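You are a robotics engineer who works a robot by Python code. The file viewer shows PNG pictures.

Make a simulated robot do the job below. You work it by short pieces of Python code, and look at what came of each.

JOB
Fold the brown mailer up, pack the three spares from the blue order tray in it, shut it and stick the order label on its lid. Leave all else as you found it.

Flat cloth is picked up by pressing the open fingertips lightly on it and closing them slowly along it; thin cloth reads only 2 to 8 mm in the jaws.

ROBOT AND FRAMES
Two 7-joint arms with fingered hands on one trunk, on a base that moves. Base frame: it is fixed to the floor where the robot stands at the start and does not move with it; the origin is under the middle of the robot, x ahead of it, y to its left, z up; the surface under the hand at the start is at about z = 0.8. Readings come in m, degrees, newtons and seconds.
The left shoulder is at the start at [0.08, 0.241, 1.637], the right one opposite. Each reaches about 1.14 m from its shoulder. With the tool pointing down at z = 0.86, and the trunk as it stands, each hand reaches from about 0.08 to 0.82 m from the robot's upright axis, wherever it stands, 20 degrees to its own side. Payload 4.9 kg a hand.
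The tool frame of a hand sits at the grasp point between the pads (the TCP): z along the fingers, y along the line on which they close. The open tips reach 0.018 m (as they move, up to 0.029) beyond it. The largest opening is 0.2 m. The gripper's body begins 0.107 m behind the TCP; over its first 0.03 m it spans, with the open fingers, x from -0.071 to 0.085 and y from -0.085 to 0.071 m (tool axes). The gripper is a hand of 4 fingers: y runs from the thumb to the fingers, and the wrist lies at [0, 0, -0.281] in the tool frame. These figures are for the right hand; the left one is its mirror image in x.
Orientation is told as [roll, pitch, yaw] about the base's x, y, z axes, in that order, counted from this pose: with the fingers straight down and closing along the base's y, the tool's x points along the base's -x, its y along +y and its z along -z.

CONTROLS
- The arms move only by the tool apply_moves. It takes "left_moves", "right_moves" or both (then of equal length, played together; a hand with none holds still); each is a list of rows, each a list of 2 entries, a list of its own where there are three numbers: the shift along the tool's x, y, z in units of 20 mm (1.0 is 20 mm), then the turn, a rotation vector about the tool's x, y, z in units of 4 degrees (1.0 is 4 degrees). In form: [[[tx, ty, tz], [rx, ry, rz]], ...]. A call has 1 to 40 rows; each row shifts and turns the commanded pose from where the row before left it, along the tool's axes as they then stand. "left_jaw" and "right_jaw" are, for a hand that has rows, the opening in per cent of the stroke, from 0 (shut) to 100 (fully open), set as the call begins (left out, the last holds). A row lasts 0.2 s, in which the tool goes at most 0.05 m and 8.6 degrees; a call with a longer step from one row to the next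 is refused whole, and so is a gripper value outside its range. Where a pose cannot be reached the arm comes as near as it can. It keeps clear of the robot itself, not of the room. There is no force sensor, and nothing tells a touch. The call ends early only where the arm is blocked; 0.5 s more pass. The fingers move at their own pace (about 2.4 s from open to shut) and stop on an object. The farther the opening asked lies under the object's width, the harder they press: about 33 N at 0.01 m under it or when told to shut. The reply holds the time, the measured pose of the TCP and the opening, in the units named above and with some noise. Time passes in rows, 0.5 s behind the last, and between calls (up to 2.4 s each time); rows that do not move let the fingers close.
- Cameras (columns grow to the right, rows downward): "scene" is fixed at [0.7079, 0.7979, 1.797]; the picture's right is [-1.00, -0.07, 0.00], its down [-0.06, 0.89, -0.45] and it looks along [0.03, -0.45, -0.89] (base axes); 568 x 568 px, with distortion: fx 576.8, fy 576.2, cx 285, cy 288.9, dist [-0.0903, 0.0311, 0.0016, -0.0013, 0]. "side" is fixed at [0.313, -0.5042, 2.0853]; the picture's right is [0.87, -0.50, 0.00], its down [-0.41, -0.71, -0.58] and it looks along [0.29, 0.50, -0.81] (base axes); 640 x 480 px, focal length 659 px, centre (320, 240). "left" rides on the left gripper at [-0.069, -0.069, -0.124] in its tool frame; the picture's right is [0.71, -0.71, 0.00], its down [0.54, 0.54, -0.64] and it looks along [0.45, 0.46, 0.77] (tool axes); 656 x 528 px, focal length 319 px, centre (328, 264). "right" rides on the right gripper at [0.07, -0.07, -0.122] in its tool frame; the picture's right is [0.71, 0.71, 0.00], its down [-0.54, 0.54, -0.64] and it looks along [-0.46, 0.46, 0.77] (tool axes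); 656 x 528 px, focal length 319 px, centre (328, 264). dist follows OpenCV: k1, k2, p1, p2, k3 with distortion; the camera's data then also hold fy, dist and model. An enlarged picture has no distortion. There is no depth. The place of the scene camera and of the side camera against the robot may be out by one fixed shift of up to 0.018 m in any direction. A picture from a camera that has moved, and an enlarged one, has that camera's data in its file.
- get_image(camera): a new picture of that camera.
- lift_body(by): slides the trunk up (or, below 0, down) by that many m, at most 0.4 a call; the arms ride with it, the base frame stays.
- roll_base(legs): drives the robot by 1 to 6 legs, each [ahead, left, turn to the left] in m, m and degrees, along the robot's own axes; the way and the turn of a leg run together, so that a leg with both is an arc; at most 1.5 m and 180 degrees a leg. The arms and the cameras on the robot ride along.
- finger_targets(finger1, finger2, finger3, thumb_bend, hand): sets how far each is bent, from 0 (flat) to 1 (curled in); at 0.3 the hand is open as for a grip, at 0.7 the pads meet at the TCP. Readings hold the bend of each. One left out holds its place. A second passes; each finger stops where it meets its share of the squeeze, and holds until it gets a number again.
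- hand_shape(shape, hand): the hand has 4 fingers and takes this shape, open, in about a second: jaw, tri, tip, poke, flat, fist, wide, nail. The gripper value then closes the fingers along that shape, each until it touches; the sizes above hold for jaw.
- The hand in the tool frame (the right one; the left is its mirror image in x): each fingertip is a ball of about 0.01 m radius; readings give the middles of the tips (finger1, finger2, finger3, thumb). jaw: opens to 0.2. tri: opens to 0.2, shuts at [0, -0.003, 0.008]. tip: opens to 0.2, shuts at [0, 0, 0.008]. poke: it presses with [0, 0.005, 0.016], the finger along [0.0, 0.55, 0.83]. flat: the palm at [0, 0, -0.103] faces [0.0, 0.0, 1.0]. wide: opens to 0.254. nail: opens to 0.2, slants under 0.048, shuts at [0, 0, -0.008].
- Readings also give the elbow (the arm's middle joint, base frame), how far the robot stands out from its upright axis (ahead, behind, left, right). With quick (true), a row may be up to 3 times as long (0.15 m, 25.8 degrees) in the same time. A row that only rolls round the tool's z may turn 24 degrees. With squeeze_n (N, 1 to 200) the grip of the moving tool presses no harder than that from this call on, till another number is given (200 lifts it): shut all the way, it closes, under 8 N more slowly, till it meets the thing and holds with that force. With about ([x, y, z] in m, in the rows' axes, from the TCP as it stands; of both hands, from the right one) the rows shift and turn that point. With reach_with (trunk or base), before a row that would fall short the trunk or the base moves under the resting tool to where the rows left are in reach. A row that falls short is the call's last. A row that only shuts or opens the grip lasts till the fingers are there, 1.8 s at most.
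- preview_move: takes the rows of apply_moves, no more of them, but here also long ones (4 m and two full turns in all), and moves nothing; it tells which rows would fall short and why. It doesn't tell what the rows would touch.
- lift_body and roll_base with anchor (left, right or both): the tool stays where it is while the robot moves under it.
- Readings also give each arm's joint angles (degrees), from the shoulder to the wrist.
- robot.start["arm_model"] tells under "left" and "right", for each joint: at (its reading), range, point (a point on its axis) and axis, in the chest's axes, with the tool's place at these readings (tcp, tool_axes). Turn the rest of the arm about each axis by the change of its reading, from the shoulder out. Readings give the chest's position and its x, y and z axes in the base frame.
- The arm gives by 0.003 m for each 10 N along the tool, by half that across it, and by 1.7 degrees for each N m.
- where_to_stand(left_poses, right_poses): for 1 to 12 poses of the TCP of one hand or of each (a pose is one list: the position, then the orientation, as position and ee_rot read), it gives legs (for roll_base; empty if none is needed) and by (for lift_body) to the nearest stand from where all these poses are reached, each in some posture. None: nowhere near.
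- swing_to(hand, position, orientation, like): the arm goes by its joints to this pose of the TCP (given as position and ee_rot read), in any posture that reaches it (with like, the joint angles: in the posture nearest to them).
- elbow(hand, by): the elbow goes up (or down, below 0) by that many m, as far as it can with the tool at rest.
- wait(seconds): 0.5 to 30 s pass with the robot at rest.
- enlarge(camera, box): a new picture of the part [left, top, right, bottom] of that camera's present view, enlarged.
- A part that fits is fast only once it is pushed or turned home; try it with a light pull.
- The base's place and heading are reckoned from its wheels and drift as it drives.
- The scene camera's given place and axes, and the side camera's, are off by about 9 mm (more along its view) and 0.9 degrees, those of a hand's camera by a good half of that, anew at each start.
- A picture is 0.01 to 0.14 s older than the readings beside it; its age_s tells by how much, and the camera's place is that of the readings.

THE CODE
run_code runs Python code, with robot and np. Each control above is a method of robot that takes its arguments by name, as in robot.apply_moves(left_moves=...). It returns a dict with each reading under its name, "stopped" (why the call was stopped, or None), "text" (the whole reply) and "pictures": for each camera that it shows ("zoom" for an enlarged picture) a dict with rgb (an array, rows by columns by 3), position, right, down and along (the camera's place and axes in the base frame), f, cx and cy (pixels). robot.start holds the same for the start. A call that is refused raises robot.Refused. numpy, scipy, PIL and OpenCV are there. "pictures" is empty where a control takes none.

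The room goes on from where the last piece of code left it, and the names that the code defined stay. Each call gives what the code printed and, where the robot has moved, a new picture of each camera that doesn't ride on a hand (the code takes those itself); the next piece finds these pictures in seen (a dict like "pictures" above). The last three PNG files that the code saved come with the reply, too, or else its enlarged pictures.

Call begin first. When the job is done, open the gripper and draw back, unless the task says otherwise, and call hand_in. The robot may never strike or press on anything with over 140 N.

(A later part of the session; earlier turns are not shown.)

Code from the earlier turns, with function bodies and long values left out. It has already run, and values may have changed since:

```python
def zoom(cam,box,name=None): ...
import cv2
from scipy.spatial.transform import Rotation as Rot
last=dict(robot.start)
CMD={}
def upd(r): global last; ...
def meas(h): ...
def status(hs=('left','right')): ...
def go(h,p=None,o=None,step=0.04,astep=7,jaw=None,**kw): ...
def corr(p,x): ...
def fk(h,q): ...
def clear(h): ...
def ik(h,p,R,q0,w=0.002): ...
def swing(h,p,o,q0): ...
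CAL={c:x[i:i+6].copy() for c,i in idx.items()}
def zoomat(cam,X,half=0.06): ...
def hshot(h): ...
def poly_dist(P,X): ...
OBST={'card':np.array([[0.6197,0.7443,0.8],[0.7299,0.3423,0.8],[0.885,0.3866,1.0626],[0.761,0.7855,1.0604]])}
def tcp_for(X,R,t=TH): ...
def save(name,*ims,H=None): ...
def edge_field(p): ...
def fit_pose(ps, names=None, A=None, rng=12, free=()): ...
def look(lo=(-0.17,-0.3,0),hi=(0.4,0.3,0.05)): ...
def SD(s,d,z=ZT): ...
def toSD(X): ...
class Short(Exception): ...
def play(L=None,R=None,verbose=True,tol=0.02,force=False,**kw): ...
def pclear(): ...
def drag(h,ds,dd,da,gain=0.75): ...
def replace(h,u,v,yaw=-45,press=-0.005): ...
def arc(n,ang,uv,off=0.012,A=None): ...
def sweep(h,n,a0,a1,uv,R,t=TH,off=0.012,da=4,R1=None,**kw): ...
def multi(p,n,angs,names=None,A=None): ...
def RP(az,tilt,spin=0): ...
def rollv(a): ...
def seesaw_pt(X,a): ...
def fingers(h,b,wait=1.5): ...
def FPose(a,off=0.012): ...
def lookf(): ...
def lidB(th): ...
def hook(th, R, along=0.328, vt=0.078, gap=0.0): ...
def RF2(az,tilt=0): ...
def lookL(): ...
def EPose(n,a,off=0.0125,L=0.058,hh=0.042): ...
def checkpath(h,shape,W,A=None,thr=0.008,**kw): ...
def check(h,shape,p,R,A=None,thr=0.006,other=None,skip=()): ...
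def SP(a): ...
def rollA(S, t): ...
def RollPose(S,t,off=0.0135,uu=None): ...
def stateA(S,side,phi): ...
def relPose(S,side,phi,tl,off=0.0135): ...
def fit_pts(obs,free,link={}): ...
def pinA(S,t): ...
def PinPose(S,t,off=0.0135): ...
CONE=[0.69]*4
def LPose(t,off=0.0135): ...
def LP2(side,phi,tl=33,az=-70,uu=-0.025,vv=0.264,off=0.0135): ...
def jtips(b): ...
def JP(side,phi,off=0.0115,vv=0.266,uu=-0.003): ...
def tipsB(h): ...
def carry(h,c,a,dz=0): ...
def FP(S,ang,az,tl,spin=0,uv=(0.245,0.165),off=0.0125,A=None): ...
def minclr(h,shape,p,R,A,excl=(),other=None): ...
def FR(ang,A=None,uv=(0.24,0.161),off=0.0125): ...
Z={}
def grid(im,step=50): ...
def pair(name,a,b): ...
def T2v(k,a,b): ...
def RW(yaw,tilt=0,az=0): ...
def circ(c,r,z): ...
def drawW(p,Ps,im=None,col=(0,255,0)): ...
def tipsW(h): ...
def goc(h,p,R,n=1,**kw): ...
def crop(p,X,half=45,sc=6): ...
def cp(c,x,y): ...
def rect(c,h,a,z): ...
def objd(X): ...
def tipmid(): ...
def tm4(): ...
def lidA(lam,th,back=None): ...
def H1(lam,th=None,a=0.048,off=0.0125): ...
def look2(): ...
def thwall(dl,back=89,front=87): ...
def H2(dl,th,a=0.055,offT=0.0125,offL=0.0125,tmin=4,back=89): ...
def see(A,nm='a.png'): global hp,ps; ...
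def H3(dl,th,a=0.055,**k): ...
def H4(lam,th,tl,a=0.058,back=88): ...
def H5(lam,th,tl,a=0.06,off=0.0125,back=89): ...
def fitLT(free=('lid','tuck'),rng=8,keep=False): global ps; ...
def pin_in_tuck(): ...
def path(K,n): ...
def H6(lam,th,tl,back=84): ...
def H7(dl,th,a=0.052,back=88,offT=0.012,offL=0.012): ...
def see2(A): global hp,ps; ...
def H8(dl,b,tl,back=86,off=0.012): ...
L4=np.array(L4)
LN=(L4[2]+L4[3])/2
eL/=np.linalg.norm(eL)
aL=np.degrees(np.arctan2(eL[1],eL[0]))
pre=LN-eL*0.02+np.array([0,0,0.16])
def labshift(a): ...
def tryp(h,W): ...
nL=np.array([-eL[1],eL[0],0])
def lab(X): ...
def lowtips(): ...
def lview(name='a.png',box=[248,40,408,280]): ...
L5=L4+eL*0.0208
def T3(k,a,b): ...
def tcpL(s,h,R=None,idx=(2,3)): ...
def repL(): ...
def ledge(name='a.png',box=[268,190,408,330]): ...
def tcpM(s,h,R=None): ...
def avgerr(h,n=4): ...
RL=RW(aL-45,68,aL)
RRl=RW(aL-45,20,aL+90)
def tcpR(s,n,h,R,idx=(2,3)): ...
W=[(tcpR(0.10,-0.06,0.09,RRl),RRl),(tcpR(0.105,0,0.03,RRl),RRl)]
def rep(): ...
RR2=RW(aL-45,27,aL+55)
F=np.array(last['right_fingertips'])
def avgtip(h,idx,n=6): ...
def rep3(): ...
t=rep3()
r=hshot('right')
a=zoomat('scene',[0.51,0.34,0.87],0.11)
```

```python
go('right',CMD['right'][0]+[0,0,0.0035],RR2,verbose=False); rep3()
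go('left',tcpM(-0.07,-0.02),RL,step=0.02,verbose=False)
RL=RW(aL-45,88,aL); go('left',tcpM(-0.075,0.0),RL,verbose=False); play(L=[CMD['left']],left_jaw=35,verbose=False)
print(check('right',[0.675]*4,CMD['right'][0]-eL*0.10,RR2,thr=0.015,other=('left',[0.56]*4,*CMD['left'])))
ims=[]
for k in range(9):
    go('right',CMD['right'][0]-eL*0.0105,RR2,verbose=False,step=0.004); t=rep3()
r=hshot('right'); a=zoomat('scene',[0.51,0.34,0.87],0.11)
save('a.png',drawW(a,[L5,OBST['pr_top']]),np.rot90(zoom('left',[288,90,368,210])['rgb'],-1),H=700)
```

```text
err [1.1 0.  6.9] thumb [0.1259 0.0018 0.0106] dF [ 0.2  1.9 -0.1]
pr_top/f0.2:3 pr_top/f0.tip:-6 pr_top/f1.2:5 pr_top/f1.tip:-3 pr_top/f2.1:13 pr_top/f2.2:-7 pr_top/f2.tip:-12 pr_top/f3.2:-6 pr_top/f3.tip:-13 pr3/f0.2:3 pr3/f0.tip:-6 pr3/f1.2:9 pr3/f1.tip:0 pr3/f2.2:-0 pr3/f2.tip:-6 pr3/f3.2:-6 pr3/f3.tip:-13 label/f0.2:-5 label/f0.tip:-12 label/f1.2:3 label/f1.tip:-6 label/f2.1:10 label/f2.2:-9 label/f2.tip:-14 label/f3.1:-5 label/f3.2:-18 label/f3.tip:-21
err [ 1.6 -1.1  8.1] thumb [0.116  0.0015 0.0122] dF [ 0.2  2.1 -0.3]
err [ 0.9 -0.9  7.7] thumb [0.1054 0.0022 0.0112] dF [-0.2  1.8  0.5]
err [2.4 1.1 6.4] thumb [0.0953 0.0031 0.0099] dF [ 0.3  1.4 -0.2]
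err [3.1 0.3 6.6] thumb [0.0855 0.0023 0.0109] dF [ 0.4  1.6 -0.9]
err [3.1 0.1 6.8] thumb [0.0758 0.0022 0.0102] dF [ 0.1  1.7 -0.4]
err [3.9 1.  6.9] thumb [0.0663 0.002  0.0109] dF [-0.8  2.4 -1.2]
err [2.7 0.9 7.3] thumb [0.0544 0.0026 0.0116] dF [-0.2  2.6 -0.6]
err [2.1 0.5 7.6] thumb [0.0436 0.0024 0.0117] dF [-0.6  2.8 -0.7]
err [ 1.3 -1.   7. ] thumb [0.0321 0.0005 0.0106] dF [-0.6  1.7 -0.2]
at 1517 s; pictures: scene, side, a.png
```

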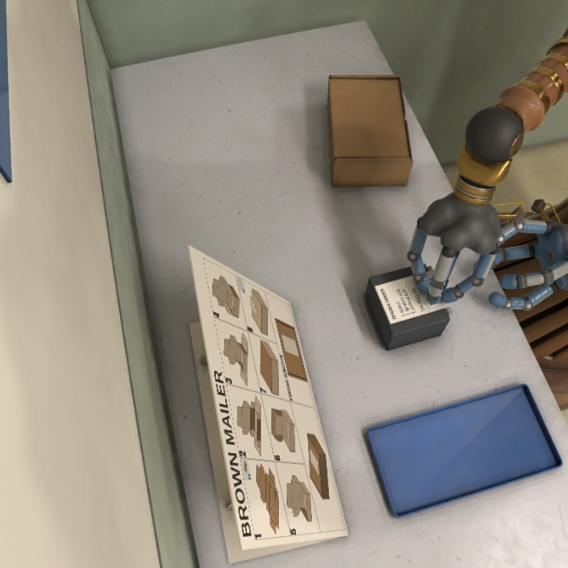

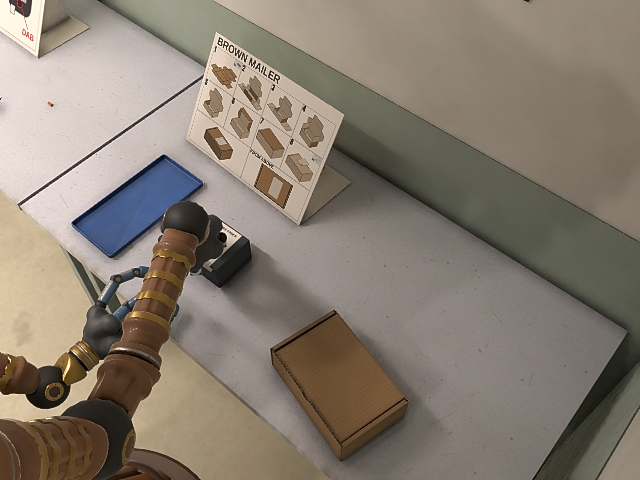

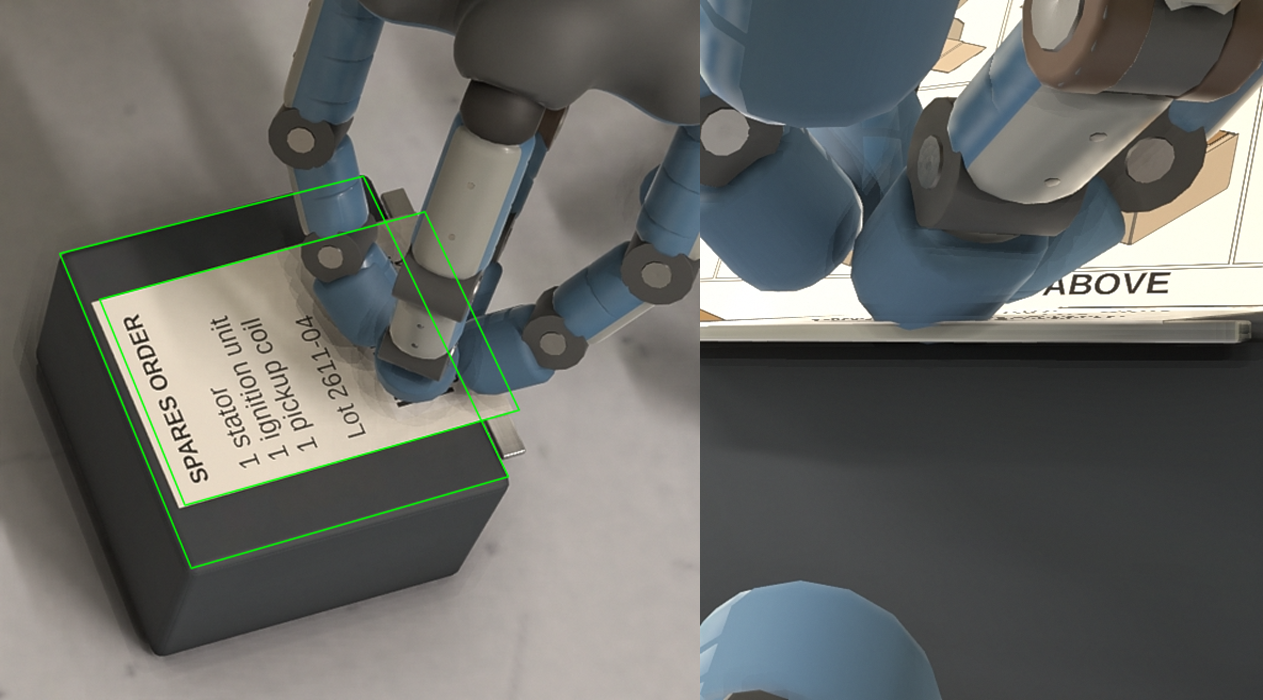

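```python
go('right',CMD['right'][0]+[0,0,0.02],RR2,verbose=False,step=0.008)
go('left',tcpM(-0.10,0.0),RL,verbose=False)
upd(robot.wait(seconds=1)); F=np.array(last['right_fingertips'])
print(check('right',[0.675]*4,tcpR(0.020,-0.049,0.005,RR2,(3,)),RR2,thr=0.01,other=('left',[0.56]*4,*CMD['left'])))
go('right',tcpR(0.021,-0.049,0.02,RR2,(3,)),RR2,verbose=False,step=0.02); t=rep3()
go('right',CMD['right'][0]+eL*(0.021-t[0])+nL*(-0.049-t[1])-[0,0,t[2]-0.014],RR2,step=0.004,verbose=False); rep3()
ims=[]
for k in range(5):
    go('right',CMD['right'][0]-[0,0,0.002],RR2,verbose=False); t=rep3()
    if k in (1,4): ims.append(np.rot90(zoom('left',[288,50,368,170])['rgb'],-1))
save('a.png',*ims,hshot('right')['rgb'],H=700)
```

```text
pr_top/f0.2:8 pr_top/f0.tip:-1 pr_top/f1.2:8 pr_top/f1.tip:-1 pr_top/f2.2:-4 pr_top/f2.tip:-10 pr_top/f3.2:-1 pr_top/f3.tip:-7 pr0/f2.2:-4 pr0/f2.tip:-9 pr0/f3.2:-1 pr0/f3.tip:-6 pr3/f0.2:8 pr3/f0.tip:-1 pr3/f1.2:9 pr3/f1.tip:0 pr3/f2.2:-1 pr3/f2.tip:-7 pr3/f3.2:-1 pr3/f3.tip:-7 label/f0.2:-3 label/f0.tip:-10 label/f1.2:5 label/f1.tip:-4 label/f2.2:3 label/f2.tip:-6 label/f3.2:-3 label/f3.tip:-10
err [ 0.3 -0.7  1.9] thumb [ 0.0213 -0.0497  0.022 ] dF [0. 0. 0.]
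err [-1.5 -0.8  1.1] thumb [ 0.0192 -0.0492  0.0131] dF [0. 0. 0.]
err [-0.3 -0.4  3.1] thumb [ 0.0204 -0.0488  0.0131] dF [0. 0. 0.]
err [ 0.6 -1.4  3.1] thumb [ 0.0219 -0.0501  0.011 ] dF [-0.9 -0.6 -0.1]
err [ 0.3 -1.   4.4] thumb [ 0.0219 -0.0495  0.01  ] dF [-0.7 -0.7  0.1]
err [ 0.8 -1.   6.1] thumb [ 0.0213 -0.0496  0.0103] dF [-0.3  0.6 -0.6]
err [ 0.4 -1.4  8.9] thumb [ 0.0216 -0.0504  0.0116] dF [-1.   0.2 -0.9]
at 1546 s; pictures: scene, side, a.png
```

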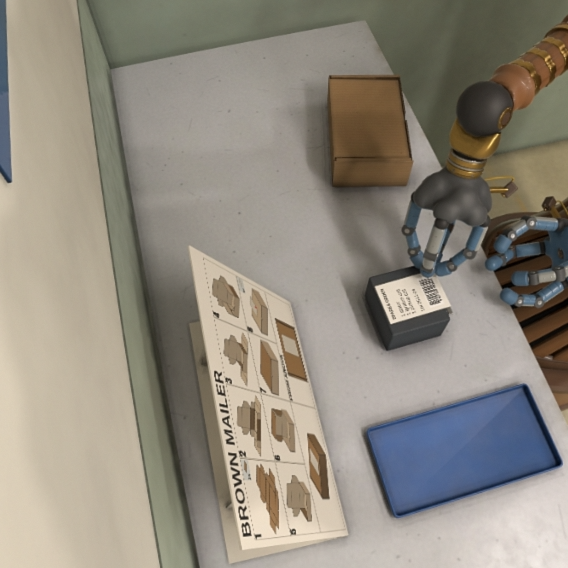

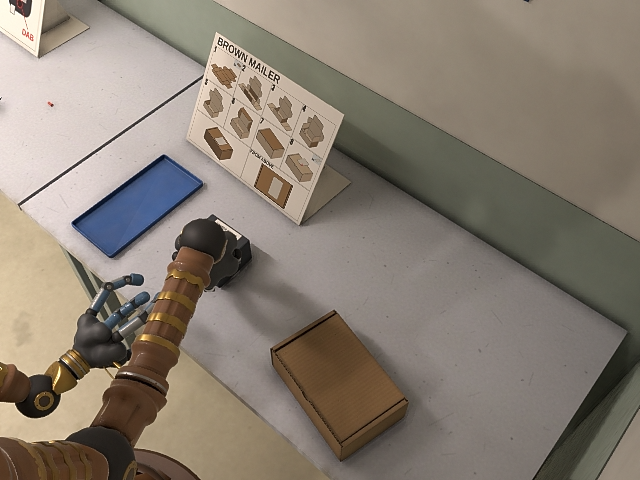

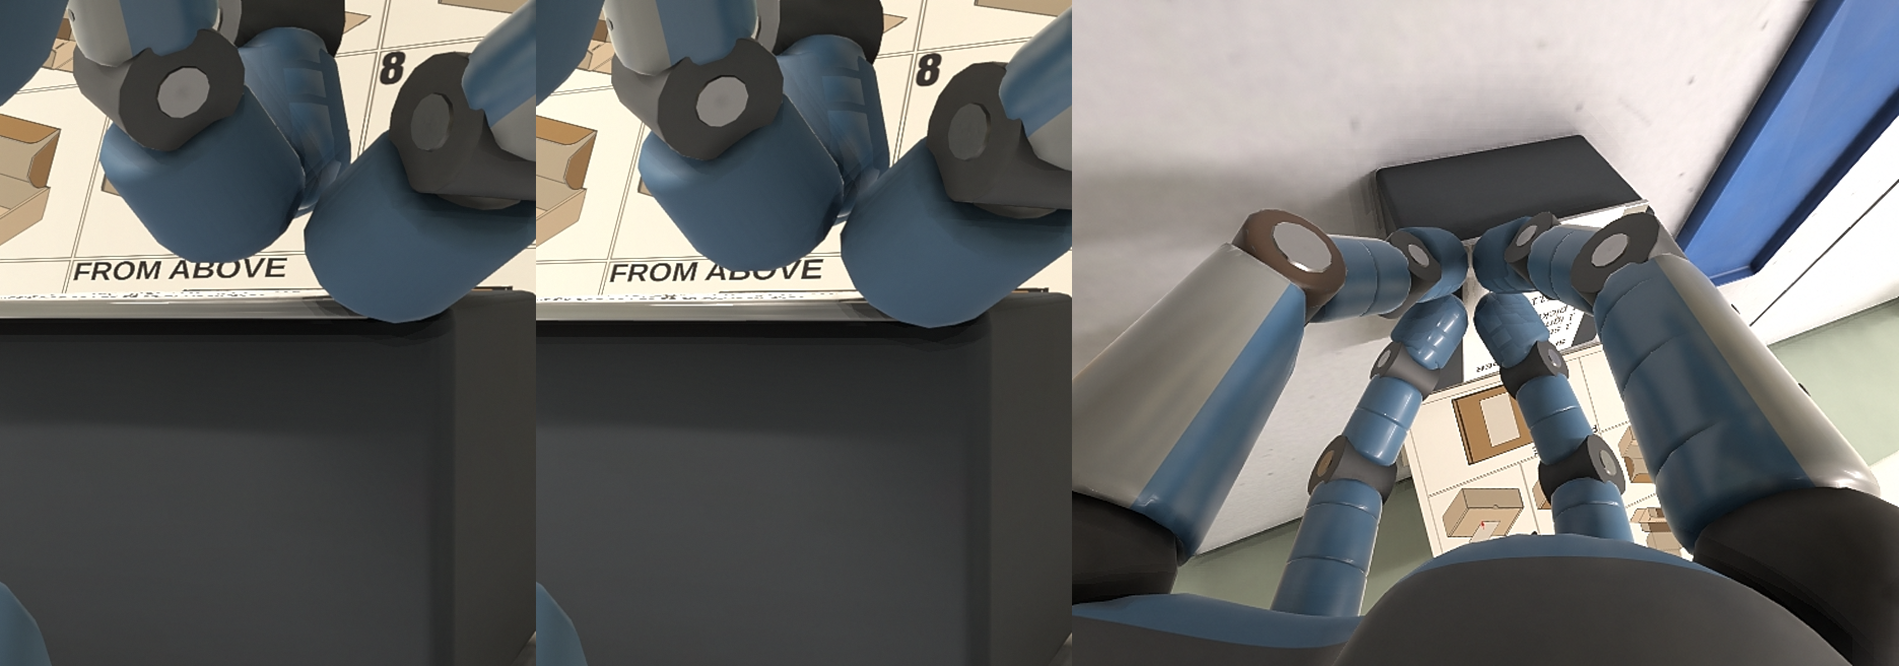

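```python
go('right',CMD['right'][0]+[0,0,0.03],RR2,verbose=False,step=0.008)
go('right',CMD['right'][0]+[0.03,-0.10,0.09],RR2,verbose=False); go('right',[0.56,-0.12,1.02],RW(-30,20,60)); clear('right')
go('left',LN-eL*0.06+[0,0,0.10],RL,verbose=False); go('left',pre+[0,0,0.02],RW(aL-45,80,aL)); clear('left')
RN=RW(aL-90,8,aL+180)
pN=LN+eL*0.10+[0,0,0.13]
qA=np.array(last['left_joint angles']); qT,e=ik('left',pN,RN,[-20,-10,5,110,0,-100,60]); print(np.round(qT),e)
for t in np.linspace(0,1,9):
    p,R,J=fk('left',qA+(qT-qA)*t); print(round(t,2),p.round(3),R[:,2].round(2),check('left',[0.56]*4,p,R,thr=0.04,other=('right',CONE,*CMD['right'])))
```

```text
right p [ 0.5589 -0.1279  1.021 ] rpy [20.4, 0.3, -29.8] err mm [-1.1 -7.9  1. ] deg [0.5 0.1 0.2] w 0.0123
right elbow [ 0.1126 -0.2434  1.1687] wall clr elbow 0.442 wrist 0.338 q [-23.3, -1.2, 19.3, 113.2, 17.6, -100.0, -51.2]
left p [0.4303 0.3103 1.054 ] rpy [75.9, -44.1, -59.0] err mm [-1.5 -0.8 -1. ] deg [-0.   0.1  0.3] w 0.0702
left elbow [-0.1978  0.3058  1.2683] wall clr elbow 1.062 wrist 0.851 q [-13.3, -44.7, -1.1, 116.8, 81.0, 35.2, -28.1]
[ -41.   21.   70.  100.  -23. -114.  -14.] 0.0048644541296583585
0.0 [0.425 0.309 1.055] [ 0.92  0.35 -0.17] 
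0.12 [0.526 0.275 1.092] [ 0.99  0.09 -0.06] 
0.25 [0.6   0.253 1.101] [ 0.99 -0.11 -0.1 ] 
0.38 [0.656 0.257 1.087] [ 0.95 -0.19 -0.26] 
0.5 [0.693 0.29  1.062] [ 0.87 -0.15 -0.46] 
0.62 [0.701 0.338 1.036] [ 0.74 -0.05 -0.68] 
0.75 [0.676 0.378 1.013] [ 0.51  0.05 -0.86] 
0.88 [0.619 0.387 1.   ] [ 0.21  0.06 -0.98] 
1.0 [0.544 0.354 1.005] [-0.13 -0.05 -0.99]
at 1553 s; pictures: scene, side
```

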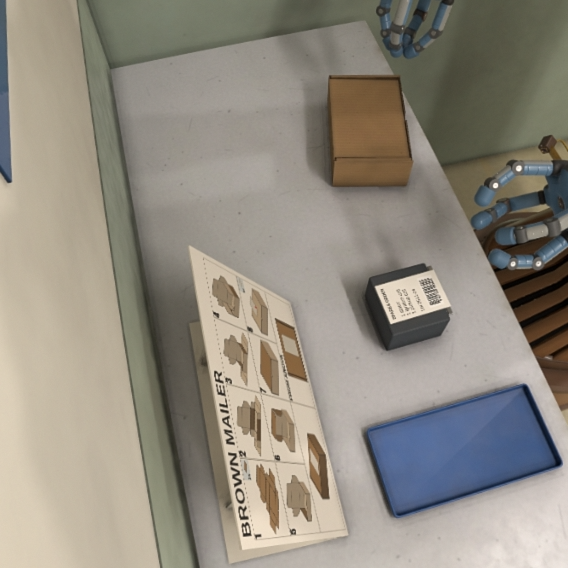

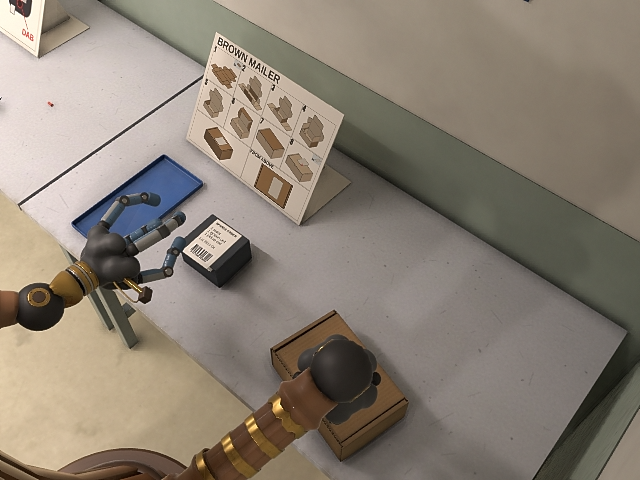

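```python
R1=RW(aL-90,20,aL); p1=LN+eL*0.08+[0,0,0.13]
qT,e=ik('left',p1,R1,[-15,-10,5,110,0,-90,-40]); print(np.round(qT),e,fk('left',qT)[2][[3,5]].round(2))
for t in np.linspace(0,1,9):
    p,R,J=fk('left',qA+(qT-qA)*t); print(round(t,2),p.round(3),R[:,2].round(2),check('left',[0.56]*4,p,R,thr=0.04,other=('right',CONE,*CMD['right'])))
q2,e=ik('left',LN+eL*0.115+[0,0,0.01],RN,qT); print(np.round(q2),e)
q3,e=ik('left',LN+eL*0.115+[0,0,0.04],RN,qT); print(np.round(q3),e)
swing('left',p1,R1,qT)
upd(robot.hand_shape(shape='nail',hand='left')); play(L=[CMD['left']],left_jaw=18,squeeze_n=20,verbose=False); upd(robot.wait(seconds=2.5)); FL=np.array(last['left_fingertips']); print(FL,last['left_width']); status()
```

```text
[ -1. -10.  11. 120.  -2. -90.  11.] 0.0005106751291507871 [[0.04 0.25 1.17]
 [0.44 0.31 1.27]]
0.0 [0.425 0.309 1.055] [ 0.92  0.35 -0.17] 
0.12 [0.486 0.249 1.085] [ 0.99  0.12 -0.1 ] 
0.25 [0.526 0.197 1.097] [ 0.99 -0.09 -0.11] 
0.38 [0.553 0.163 1.089] [ 0.95 -0.25 -0.2 ] 
0.5 [0.569 0.154 1.067] [ 0.88 -0.32 -0.35] 
0.62 [0.576 0.173 1.038] [ 0.79 -0.31 -0.54] 
0.75 [0.573 0.218 1.012] [ 0.67 -0.2  -0.71] 
0.88 [0.557 0.28  1.   ] [ 0.52 -0.05 -0.86] 
1.0 [0.525 0.347 1.005] [ 0.32  0.12 -0.94] 
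[   4.   10.   13.   82.   -2. -101.    4.] 0.0006002013195837853
[   4.   10.   13.   87.   -2. -105.    4.] 0.0005444738211429349
ik [ -1. -10.  11. 120.  -2. -90.  11.] 0.0
left p [0.5252 0.3464 1.0055] rpy [20.1, -0.1, -69.2] err mm [-0.1 -0.1  0.4] deg [-0.1 -0.1  0. ] w 0.0701
left elbow [0.0323 0.2484 1.1687] wall clr elbow 0.932 wrist 0.860 q [0.1, -11.0, 9.8, 120.6, -1.9, -90.0, 11.1]
[[-0.1422  0.0002 -0.009 ]
 [ 0.0001  0.0271 -0.0082]
 [ 0.1407  0.0003 -0.0092]
 [ 0.0005 -0.0281 -0.0082]] 0.0363
left p [0.5251 0.3466 1.0056] rpy [20.1, -0.1, -69.3] err mm [-0.2  0.1  0.5] deg [-0.1 -0.1 -0.1] w 0.0363
right p [ 0.5581 -0.127   1.0212] rpy [20.2, 0.1, -29.7] err mm [-1.9 -7.   1.2] deg [ 0.2 -0.   0.3] w 0.0123
at 1565 s; pictures: scene, side
```

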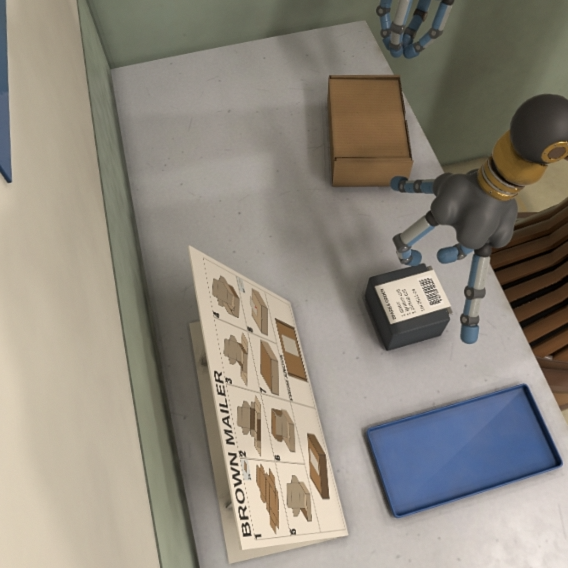

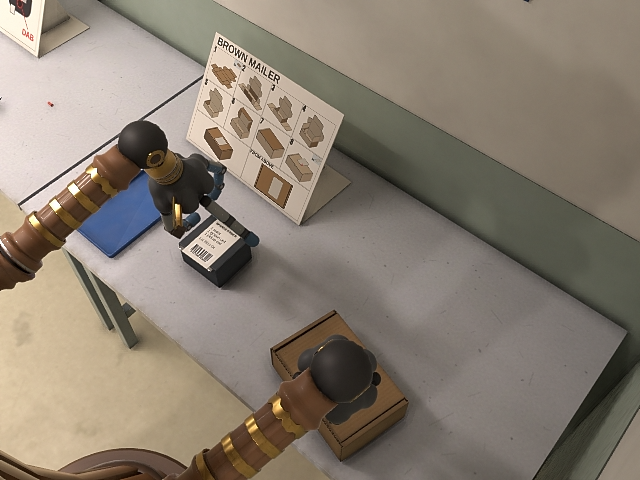

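```python
go('right',[0.54,-0.20,1.02],RW(-30,20,40))
def tcpN(s,n,h,R=None,i=1):
    R=RN if R is None else R
    return LN+eL*s+nL*n+np.array([0,0,h])-R@FL[i]
def repN(n=4):
    t=avgtip('left',(1,),n); p,R=meas('left'); print('err',np.round(lab(p+LN-CMD['left'][0])[0]*1000,1),'f2',t,'dF',((np.array(last['left_fingertips'])-FL)[[1,3]]*1000).round(1).tolist()); return t
go('left',tcpN(0.143,0,0.06),RN,step=0.03,verbose=False); go('left',tcpN(0.143,0,0.022),RN,step=0.01,verbose=False); t=repN(); print(lab(tipsW('left')))
L6=L4+eL*0.0232-nL*0.001
def nview(name='a.png'):
    z=corr(zoom('left',[228,184,428,384]),CAL['left']); b=zoomat('side',LN+eL*0.10,0.08); a=zoomat('scene',LN+eL*0.10,0.08)
    save(name,drawW(z,[L6]),drawW(a,[L6]),drawW(b,[L6]),H=640)
nview()
```

```text
right p [ 0.537  -0.2018  1.02  ] rpy [18.7, -6.6, -30.9] err mm [-3.  -1.8  0. ] deg [-0.1  0.2  0.2] w 0.0123
err [ 0.   0.9 -0.5] f2 [0.143  0.0008 0.0215] dF [[0.0, 0.0, 0.0], [0.0, 0.0, 0.0]]
[[ 0.1161 -0.1414  0.0261]
 [ 0.143   0.0008  0.0215]
 [ 0.1171  0.1415  0.0263]
 [ 0.0884  0.0014  0.0293]]
at 1571 s; pictures: scene, side, a.png
```

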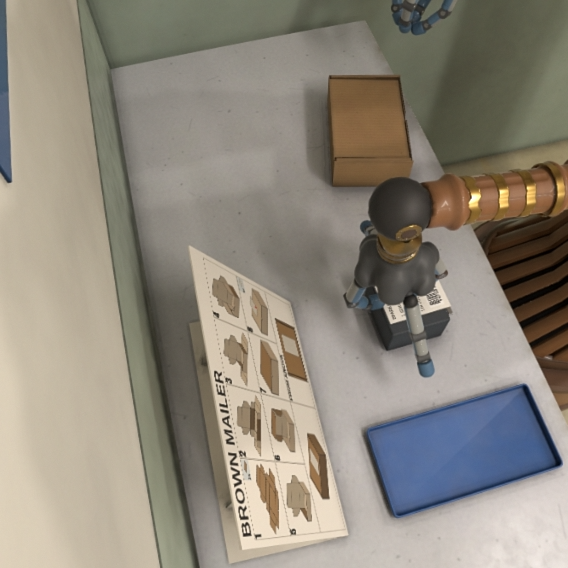

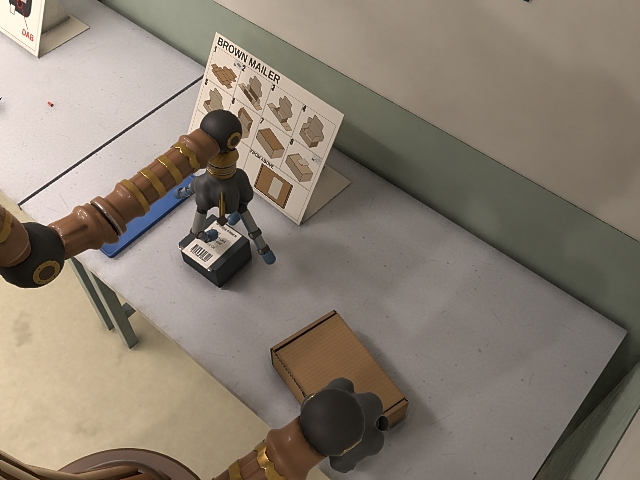

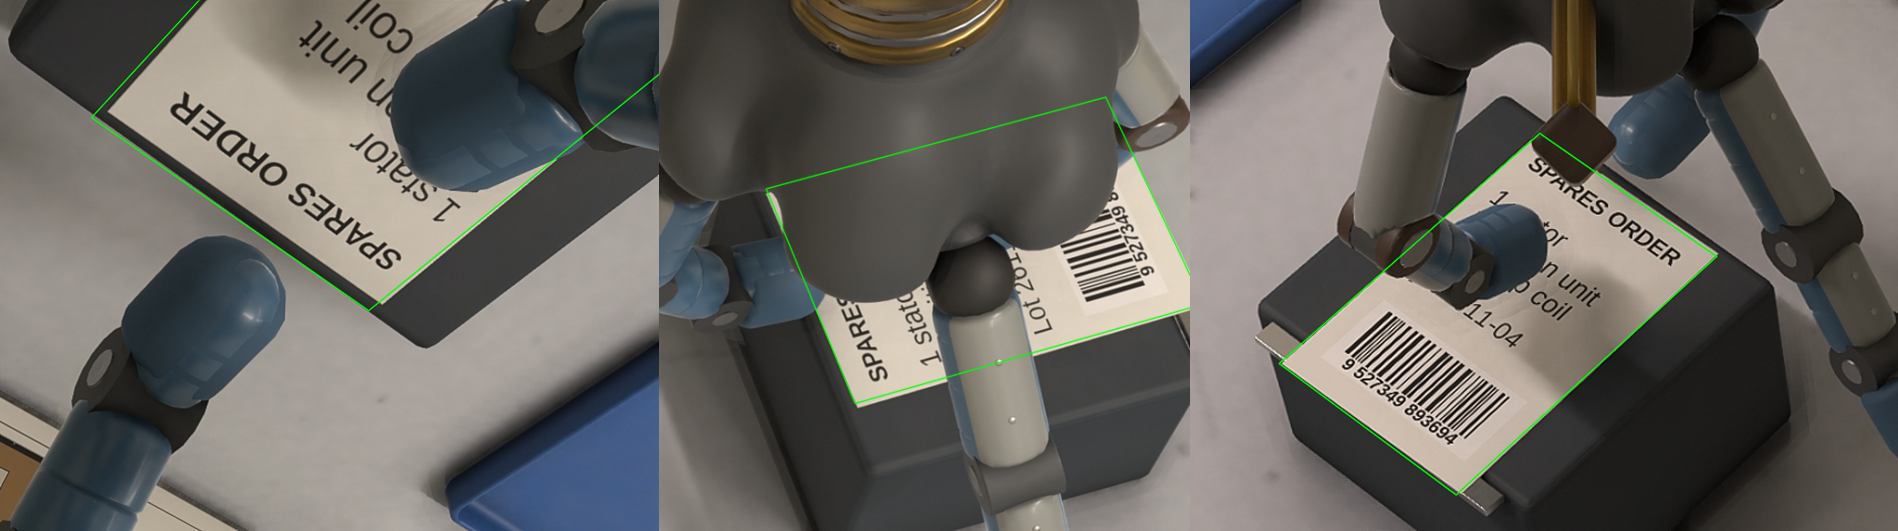

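```python
go('left',CMD['left'][0]-[0,0,0.007]-eL*0.0005,RN,step=0.004,verbose=False); repN(2)
for k in range(7):
    go('left',CMD['left'][0]-[0,0,0.0015],RN,verbose=False); t=repN(2)
    hc=lab(CMD['left'][0]+RN@FL[1])[0,2]
    if t[2]-hc>0.0018: break
for k in range(7):
    go('left',CMD['left'][0]-eL*0.002,RN,verbose=False); repN(2)
nview()
```

```text
err [ 0.2  1.6 -1.7] f2 [0.1428 0.0014 0.0133] dF [[0.0, 0.0, 0.0], [0.0, 0.0, 0.0]]
err [-0.3  1.5 -1.6] f2 [0.1422 0.0014 0.0119] dF [[0.0, 0.0, 0.0], [0.0, 0.0, 0.0]]
err [-0.4  0.6 -1.1] f2 [0.1422 0.0005 0.0109] dF [[0.0, 0.0, 0.0], [0.0, 0.0, 0.0]]
err [ 0.7  0.9 -0.9] f2 [0.1433 0.0008 0.0096] dF [[0.0, 0.0, 0.0], [0.0, 0.0, 0.0]]
err [0.8 1.  0.6] f2 [0.1433 0.0009 0.0095] dF [[0.0, 0.0, 0.0], [0.0, 0.0, 0.0]]
err [-0.8  0.1  2.1] f2 [ 0.1414 -0.0002  0.0102] dF [[-0.6, -0.5, -0.3], [0.0, 0.0, 0.0]]
err [1.6 1.8 3. ] f2 [0.1438 0.0013 0.0104] dF [[-0.5, 1.8, 0.1], [0.0, 0.0, 0.0]]
err [2.1 0.2 2. ] f2 [0.1414 0.0002 0.0084] dF [[0.1, 1.2, 1.1], [0.0, 0.0, 0.0]]
err [ 0.5 -0.6  1.3] f2 [ 0.1377 -0.0011  0.0094] dF [[-1.4, -0.7, -0.9], [0.0, 0.0, 0.0]]
err [-0.   0.4  1.3] f2 [0.134  0.0004 0.0086] dF [[0.3, -0.6, 0.5], [0.0, 0.0, 0.0]]
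err [ 1.5 -0.5  2.2] f2 [ 0.1353 -0.0003  0.0086] dF [[0.3, 1.5, 1.0], [0.0, 0.0, 0.0]]
err [-1.1 -0.6  2.5] f2 [ 0.1306 -0.0013  0.0102] dF [[-0.7, 1.0, -0.1], [0.0, 0.0, 0.0]]
err [ 1.3 -0.2  1.8] f2 [0.1306 0.0006 0.0094] dF [[0.4, 0.5, -0.6], [0.0, 0.0, 0.0]]
at 1592 s; pictures: scene, side, a.png
```

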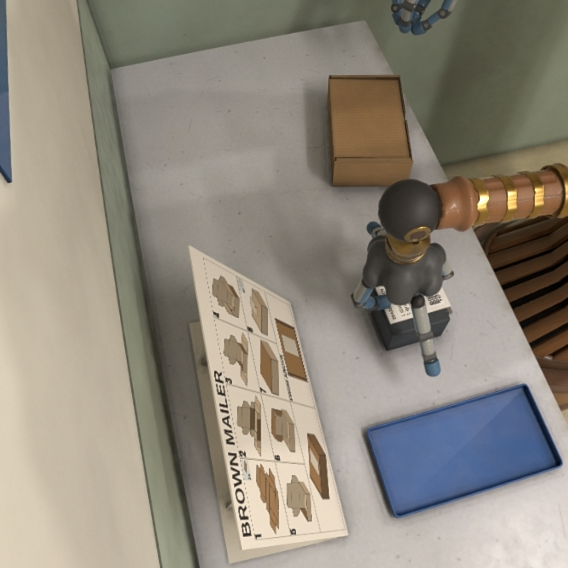

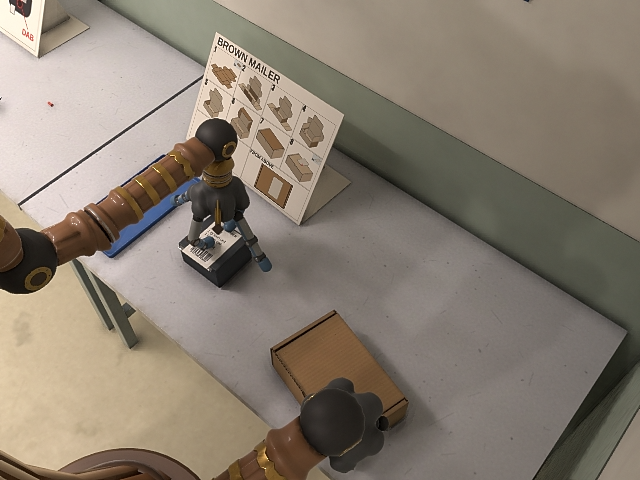

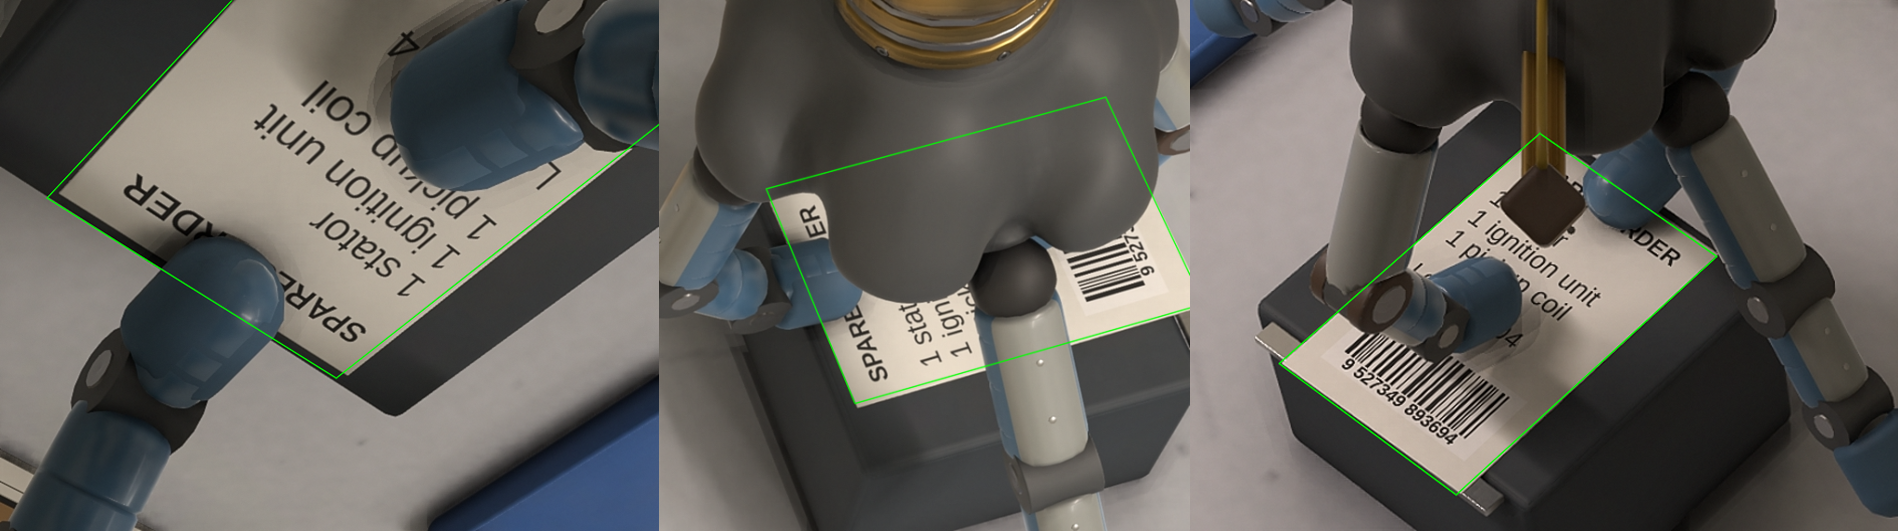

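```python
go('left',CMD['left'][0]+eL*0.008,RN,verbose=False,step=0.003); repN(3)
for k in range(10):
    go('left',CMD['left'][0]+eL*0.0018,RN,verbose=False); repN(3)
nview()
```

```text
err [-0.7 -0.5  3. ] f2 [ 0.1362 -0.0013  0.009 ] dF [[0.0, 0.9, 0.8], [0.0, 0.0, 0.0]]
err [-1.6 -0.5  4. ] f2 [ 0.1375 -0.0005  0.0106] dF [[0.0, 0.9, 0.8], [0.0, 0.0, 0.0]]
err [-0.6 -1.   3.1] f2 [ 0.1401 -0.0012  0.0114] dF [[-0.2, 0.4, -0.8], [0.0, 0.0, 0.0]]
err [-1.5 -0.   1.2] f2 [ 0.1394 -0.0003  0.0095] dF [[0.2, -0.9, -0.4], [0.0, 0.0, 0.0]]
err [-0.7  0.5  1.5] f2 [0.1448 0.0001 0.0085] dF [[-0.4, 2.0, 0.0], [0.0, 0.0, 0.0]]
err [-0.4 -0.2  2. ] f2 [ 0.1451 -0.0005  0.0095] dF [[-0.3, 0.1, 0.1], [0.0, 0.0, 0.0]]
err [-0.3 -0.1  0.6] f2 [ 0.147  -0.0003  0.0082] dF [[-0.3, 0.1, 0.1], [0.0, 0.0, 0.0]]
err [-0.3 -0.1 -0.3] f2 [0.1502 0.0002 0.0065] dF [[0.3, 1.3, 0.5], [0.0, 0.0, 0.0]]
err [-0.8 -0.8  1.1] f2 [ 0.1513 -0.0005  0.0079] dF [[0.3, 1.3, 0.5], [0.0, 0.0, 0.0]]
err [-0.3  0.2  1. ] f2 [0.1536 0.0005 0.0078] dF [[0.3, 1.3, 0.5], [0.0, 0.0, 0.0]]
err [-0.7  1.1  0.9] f2 [0.155  0.0014 0.0077] dF [[0.3, 1.3, 0.5], [0.0, 0.0, 0.0]]
at 1616 s; pictures: scene, side, a.png
```

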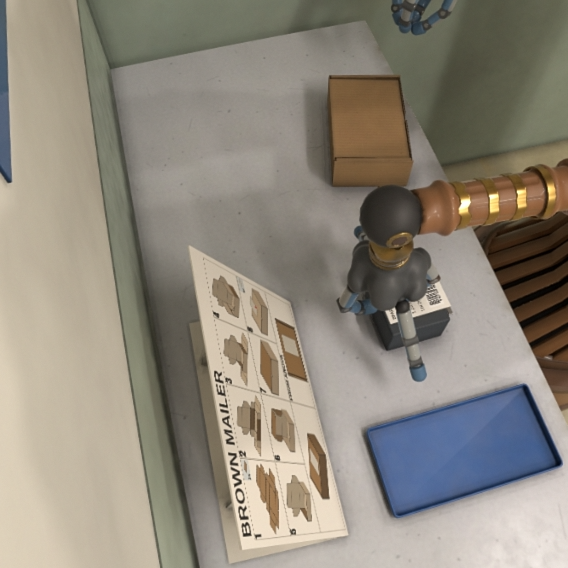

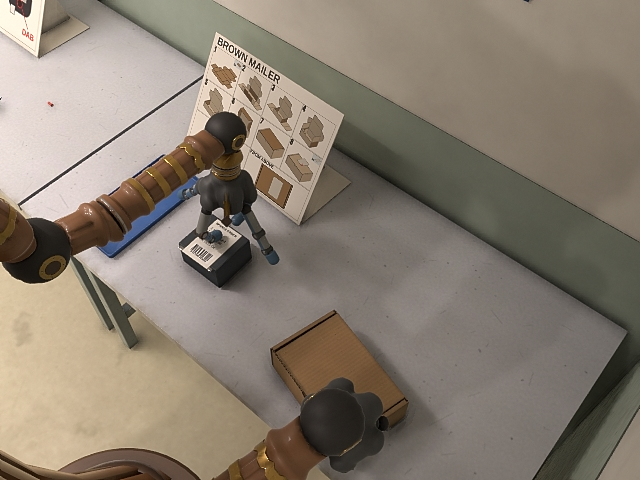

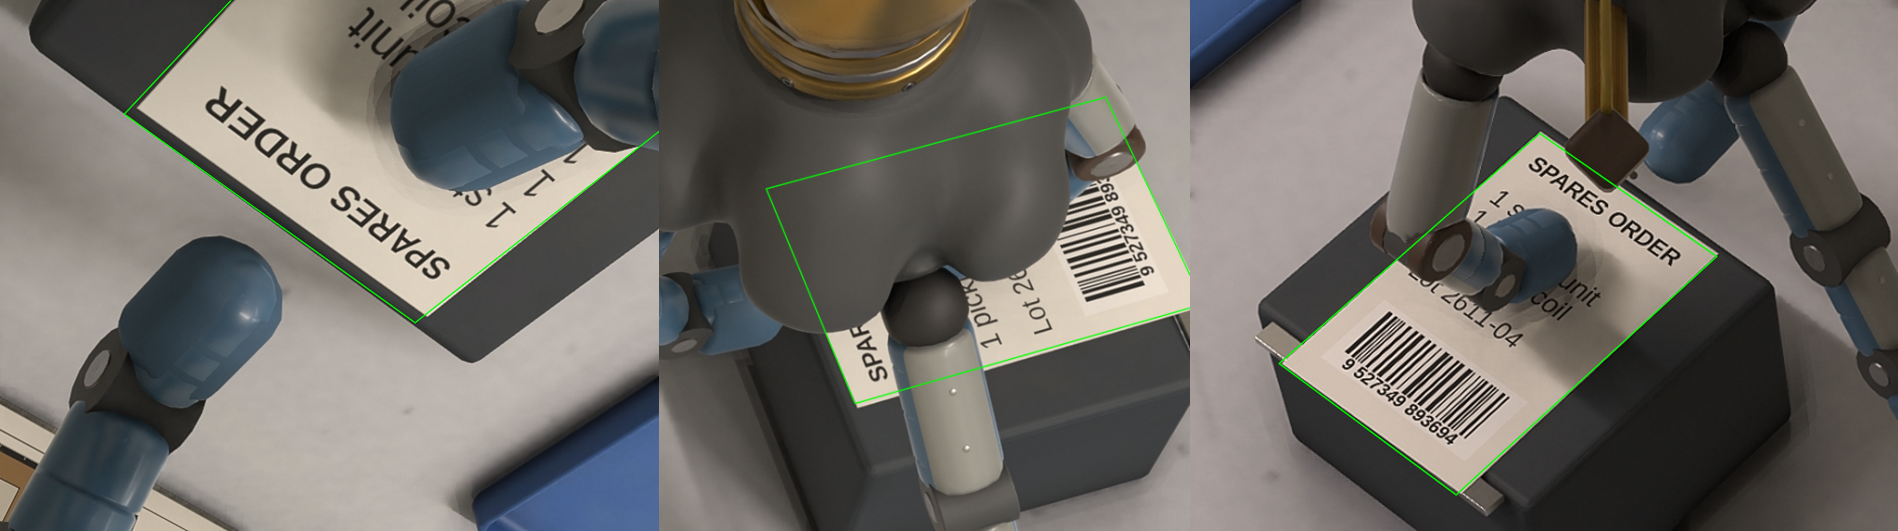

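```python
go('left',CMD['left'][0]+[0,0,0.04],RN,verbose=False,step=0.01); go('left',p1,R1,verbose=False)
upd(robot.hand_shape(shape='jaw',hand='left')); play(L=[CMD['left']],left_jaw=20,squeeze_n=20,verbose=False); upd(robot.wait(seconds=2))
R2_=RW(aL-45,70,aL); p2=LN-eL*0.01+[0,0,0.14]
qA=np.array(last['left_joint angles']); qT,e=ik('left',p2,R2_,[-25,-44,0,115,95,40,-40]); print(np.round(qT),e)
for t in np.linspace(0,1,9):
    p,R,J=fk('left',qA+(qT-qA)*t); print(round(t,2),p.round(3),R[:,2].round(2),check('left',[0.6]*4,p,R,thr=0.04,other=('right',CONE,*CMD['right'])))
swing('left',p2,R2_,qT)
FL=np.array(last['left_fingertips']); print(FL)
def tcpL(s,h,R,n=0.0,idx=(2,3)): return LN+eL*s+nL*n+np.array([0,0,h])-R@FL[list(idx)].mean(0)
def RT(t): return RW(aL-45,t,aL)
W=[(tcpL(-0.02,0.04,RT(42)),RT(42)),(tcpL(0.015,-0.009,RT(42)),RT(42)),(tcpL(0.02,0.01,RT(70)),RT(70)),(tcpL(0.03,0.04,RT(70)),RT(70))]
tryp('left',W)
a=zoomat('scene',[0.51,0.34,0.87],0.11); b=zoomat('side',[0.51,0.34,0.87],0.11); Z['lab6']=[a,b]
a0=Z['lab5'][0]['rgb'].astype(float).mean(2); a1=a['rgb'].astype(float).mean(2)
print(cv2.phaseCorrelate(a0[240:400,90:300].astype(np.float32),a1[240:400,90:300].astype(np.float32),cv2.createHanningWindow((210,160),cv2.CV_32F)))
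save('a.png',np.dstack([a0,a1,a1]).astype(np.uint8),H=800)
```

```text
[-24. -43.   4. 117. 106.  40. -45.] 0.0003423537691453635
0.0 [0.521 0.346 1.006] [ 0.32  0.12 -0.94] 
0.12 [0.559 0.26  1.007] [ 0.53 -0.11 -0.84] 
0.25 [0.578 0.184 1.031] [ 0.68 -0.3  -0.67] 
0.38 [0.582 0.135 1.069] [ 0.79 -0.42 -0.45] 
0.5 [0.576 0.122 1.105] [ 0.88 -0.42 -0.25] 
0.62 [0.564 0.143 1.124] [ 0.95 -0.3  -0.11] 
0.75 [0.543 0.191 1.115] [ 0.99 -0.11 -0.08] 
0.88 [0.505 0.252 1.076] [ 0.98  0.12 -0.17] 
1.0 [0.441 0.315 1.015] [ 0.88  0.33 -0.34] 
ik [-24. -43.   4. 117. 106.  40. -45.] 0.0
left p [0.4409 0.3157 1.0149] rpy [62.9, -41.6, -50.5] err mm [-0.3  1.1 -0.1] deg [ 0.1 -0.1 -0.1] w 0.0406
left elbow [-0.1738  0.3428  1.264 ] wall clr elbow 1.089 wrist 0.854 q [-21.2, -42.9, 3.0, 117.4, 104.9, 37.4, -45.5]
[[-0.0294  0.0002  0.0086]
 [ 0.      0.0302  0.008 ]
 [ 0.029   0.0005  0.0081]
 [-0.0002 -0.0295  0.0084]]
11 every row is in reach
left fingertips at the last pose, as now bent (base frame): [[0.499, 0.315, 0.954], [0.484, 0.354, 0.954], [0.471, 0.348, 0.915], [0.485, 0.309, 0.915]]
0 [-26. -42.   6. 119. 121.  41. -57.] 0.001 [[-0.16, 0.36, 1.26], [0.21, 0.23, 1.12]]
5 [-39. -33.  20. 109. 157.  49. -79.] 0.0 [[-0.08, 0.38, 1.22], [0.3, 0.26, 1.09]]
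10 [-31. -35.  10. 102. 101.  39. -34.] 0.0 [[-0.11, 0.36, 1.23], [0.23, 0.24, 1.03]]
((0.16822286251969842, -0.027046930199716712), 0.9491310718986723)
at 1629 s; pictures: scene, side, a.png
```

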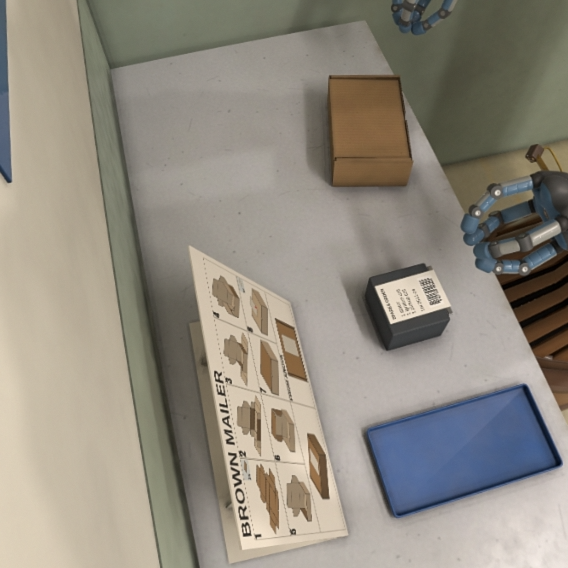

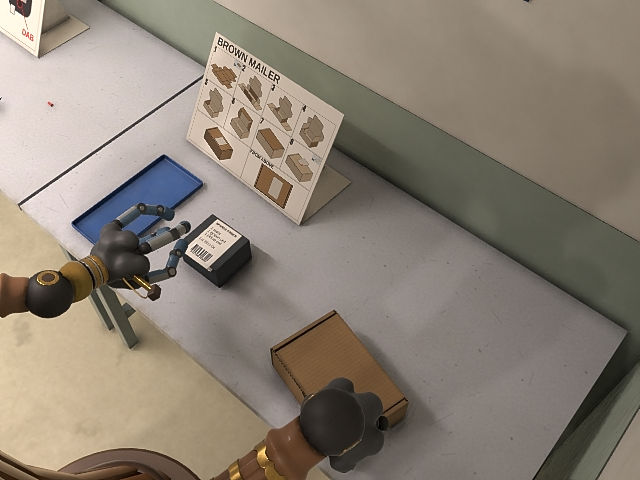

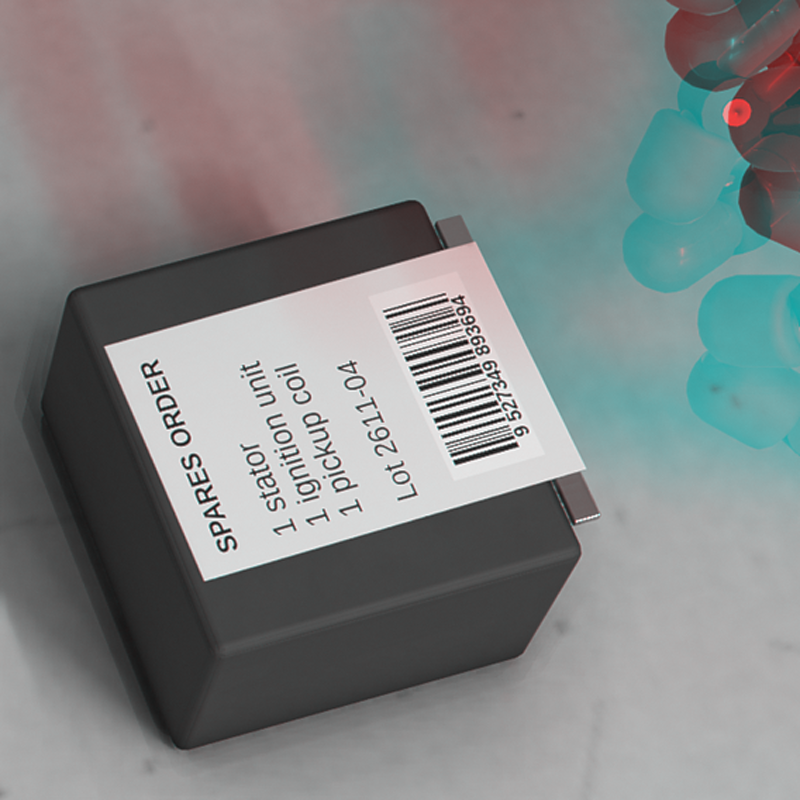

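```python
R45=RT(45); n0=0.004
go('left',tcpL(-0.02,0.04,R45,n0),R45,verbose=False); go('left',tcpL(0.0,-0.008,R45,n0),R45,step=0.015,verbose=False)
go('left',tcpL(0.010,-0.008,R45,n0),R45,step=0.003,verbose=False); FL=np.array(last['left_fingertips'])
def repL():
    T=lab(tipsW('left')); F=np.array(last['left_fingertips']); p,R=meas('left')
    print('err',np.round(lab(p+LN-CMD['left'][0])[0]*1000,1),'cmdtips',lab(CMD['left'][0]+CMD['left'][1]@FL[2:].mean(0))[0],'s',T[2:,0],'h',T[2:,2],'dF',((F-FL)[2:]*1000).round(1).tolist())
repL(); print(last['left_joint angles'])
zb=[288,170,428,330]
z0=corr(zoom('left',zb),CAL['left'])
print(z0['rgb'].shape)
save('a.png',np.rot90(drawW(z0,[L6]),-1),np.rot90(hshot('left')['rgb'],-1),H=800)
```

```text
err [-1.2  0.1 -0.7] cmdtips [ 0.01   0.004 -0.008] s [0.0088 0.0085] h [-0.0084 -0.0089] dF [[0.0, 0.0, 0.0], [0.0, 0.0, 0.0]]
[-33.8, -34.2, 16.3, 109.3, 151.2, 45.3, -76.5]
(528, 656, 3)
at 1633 s; pictures: scene, side, a.png
```

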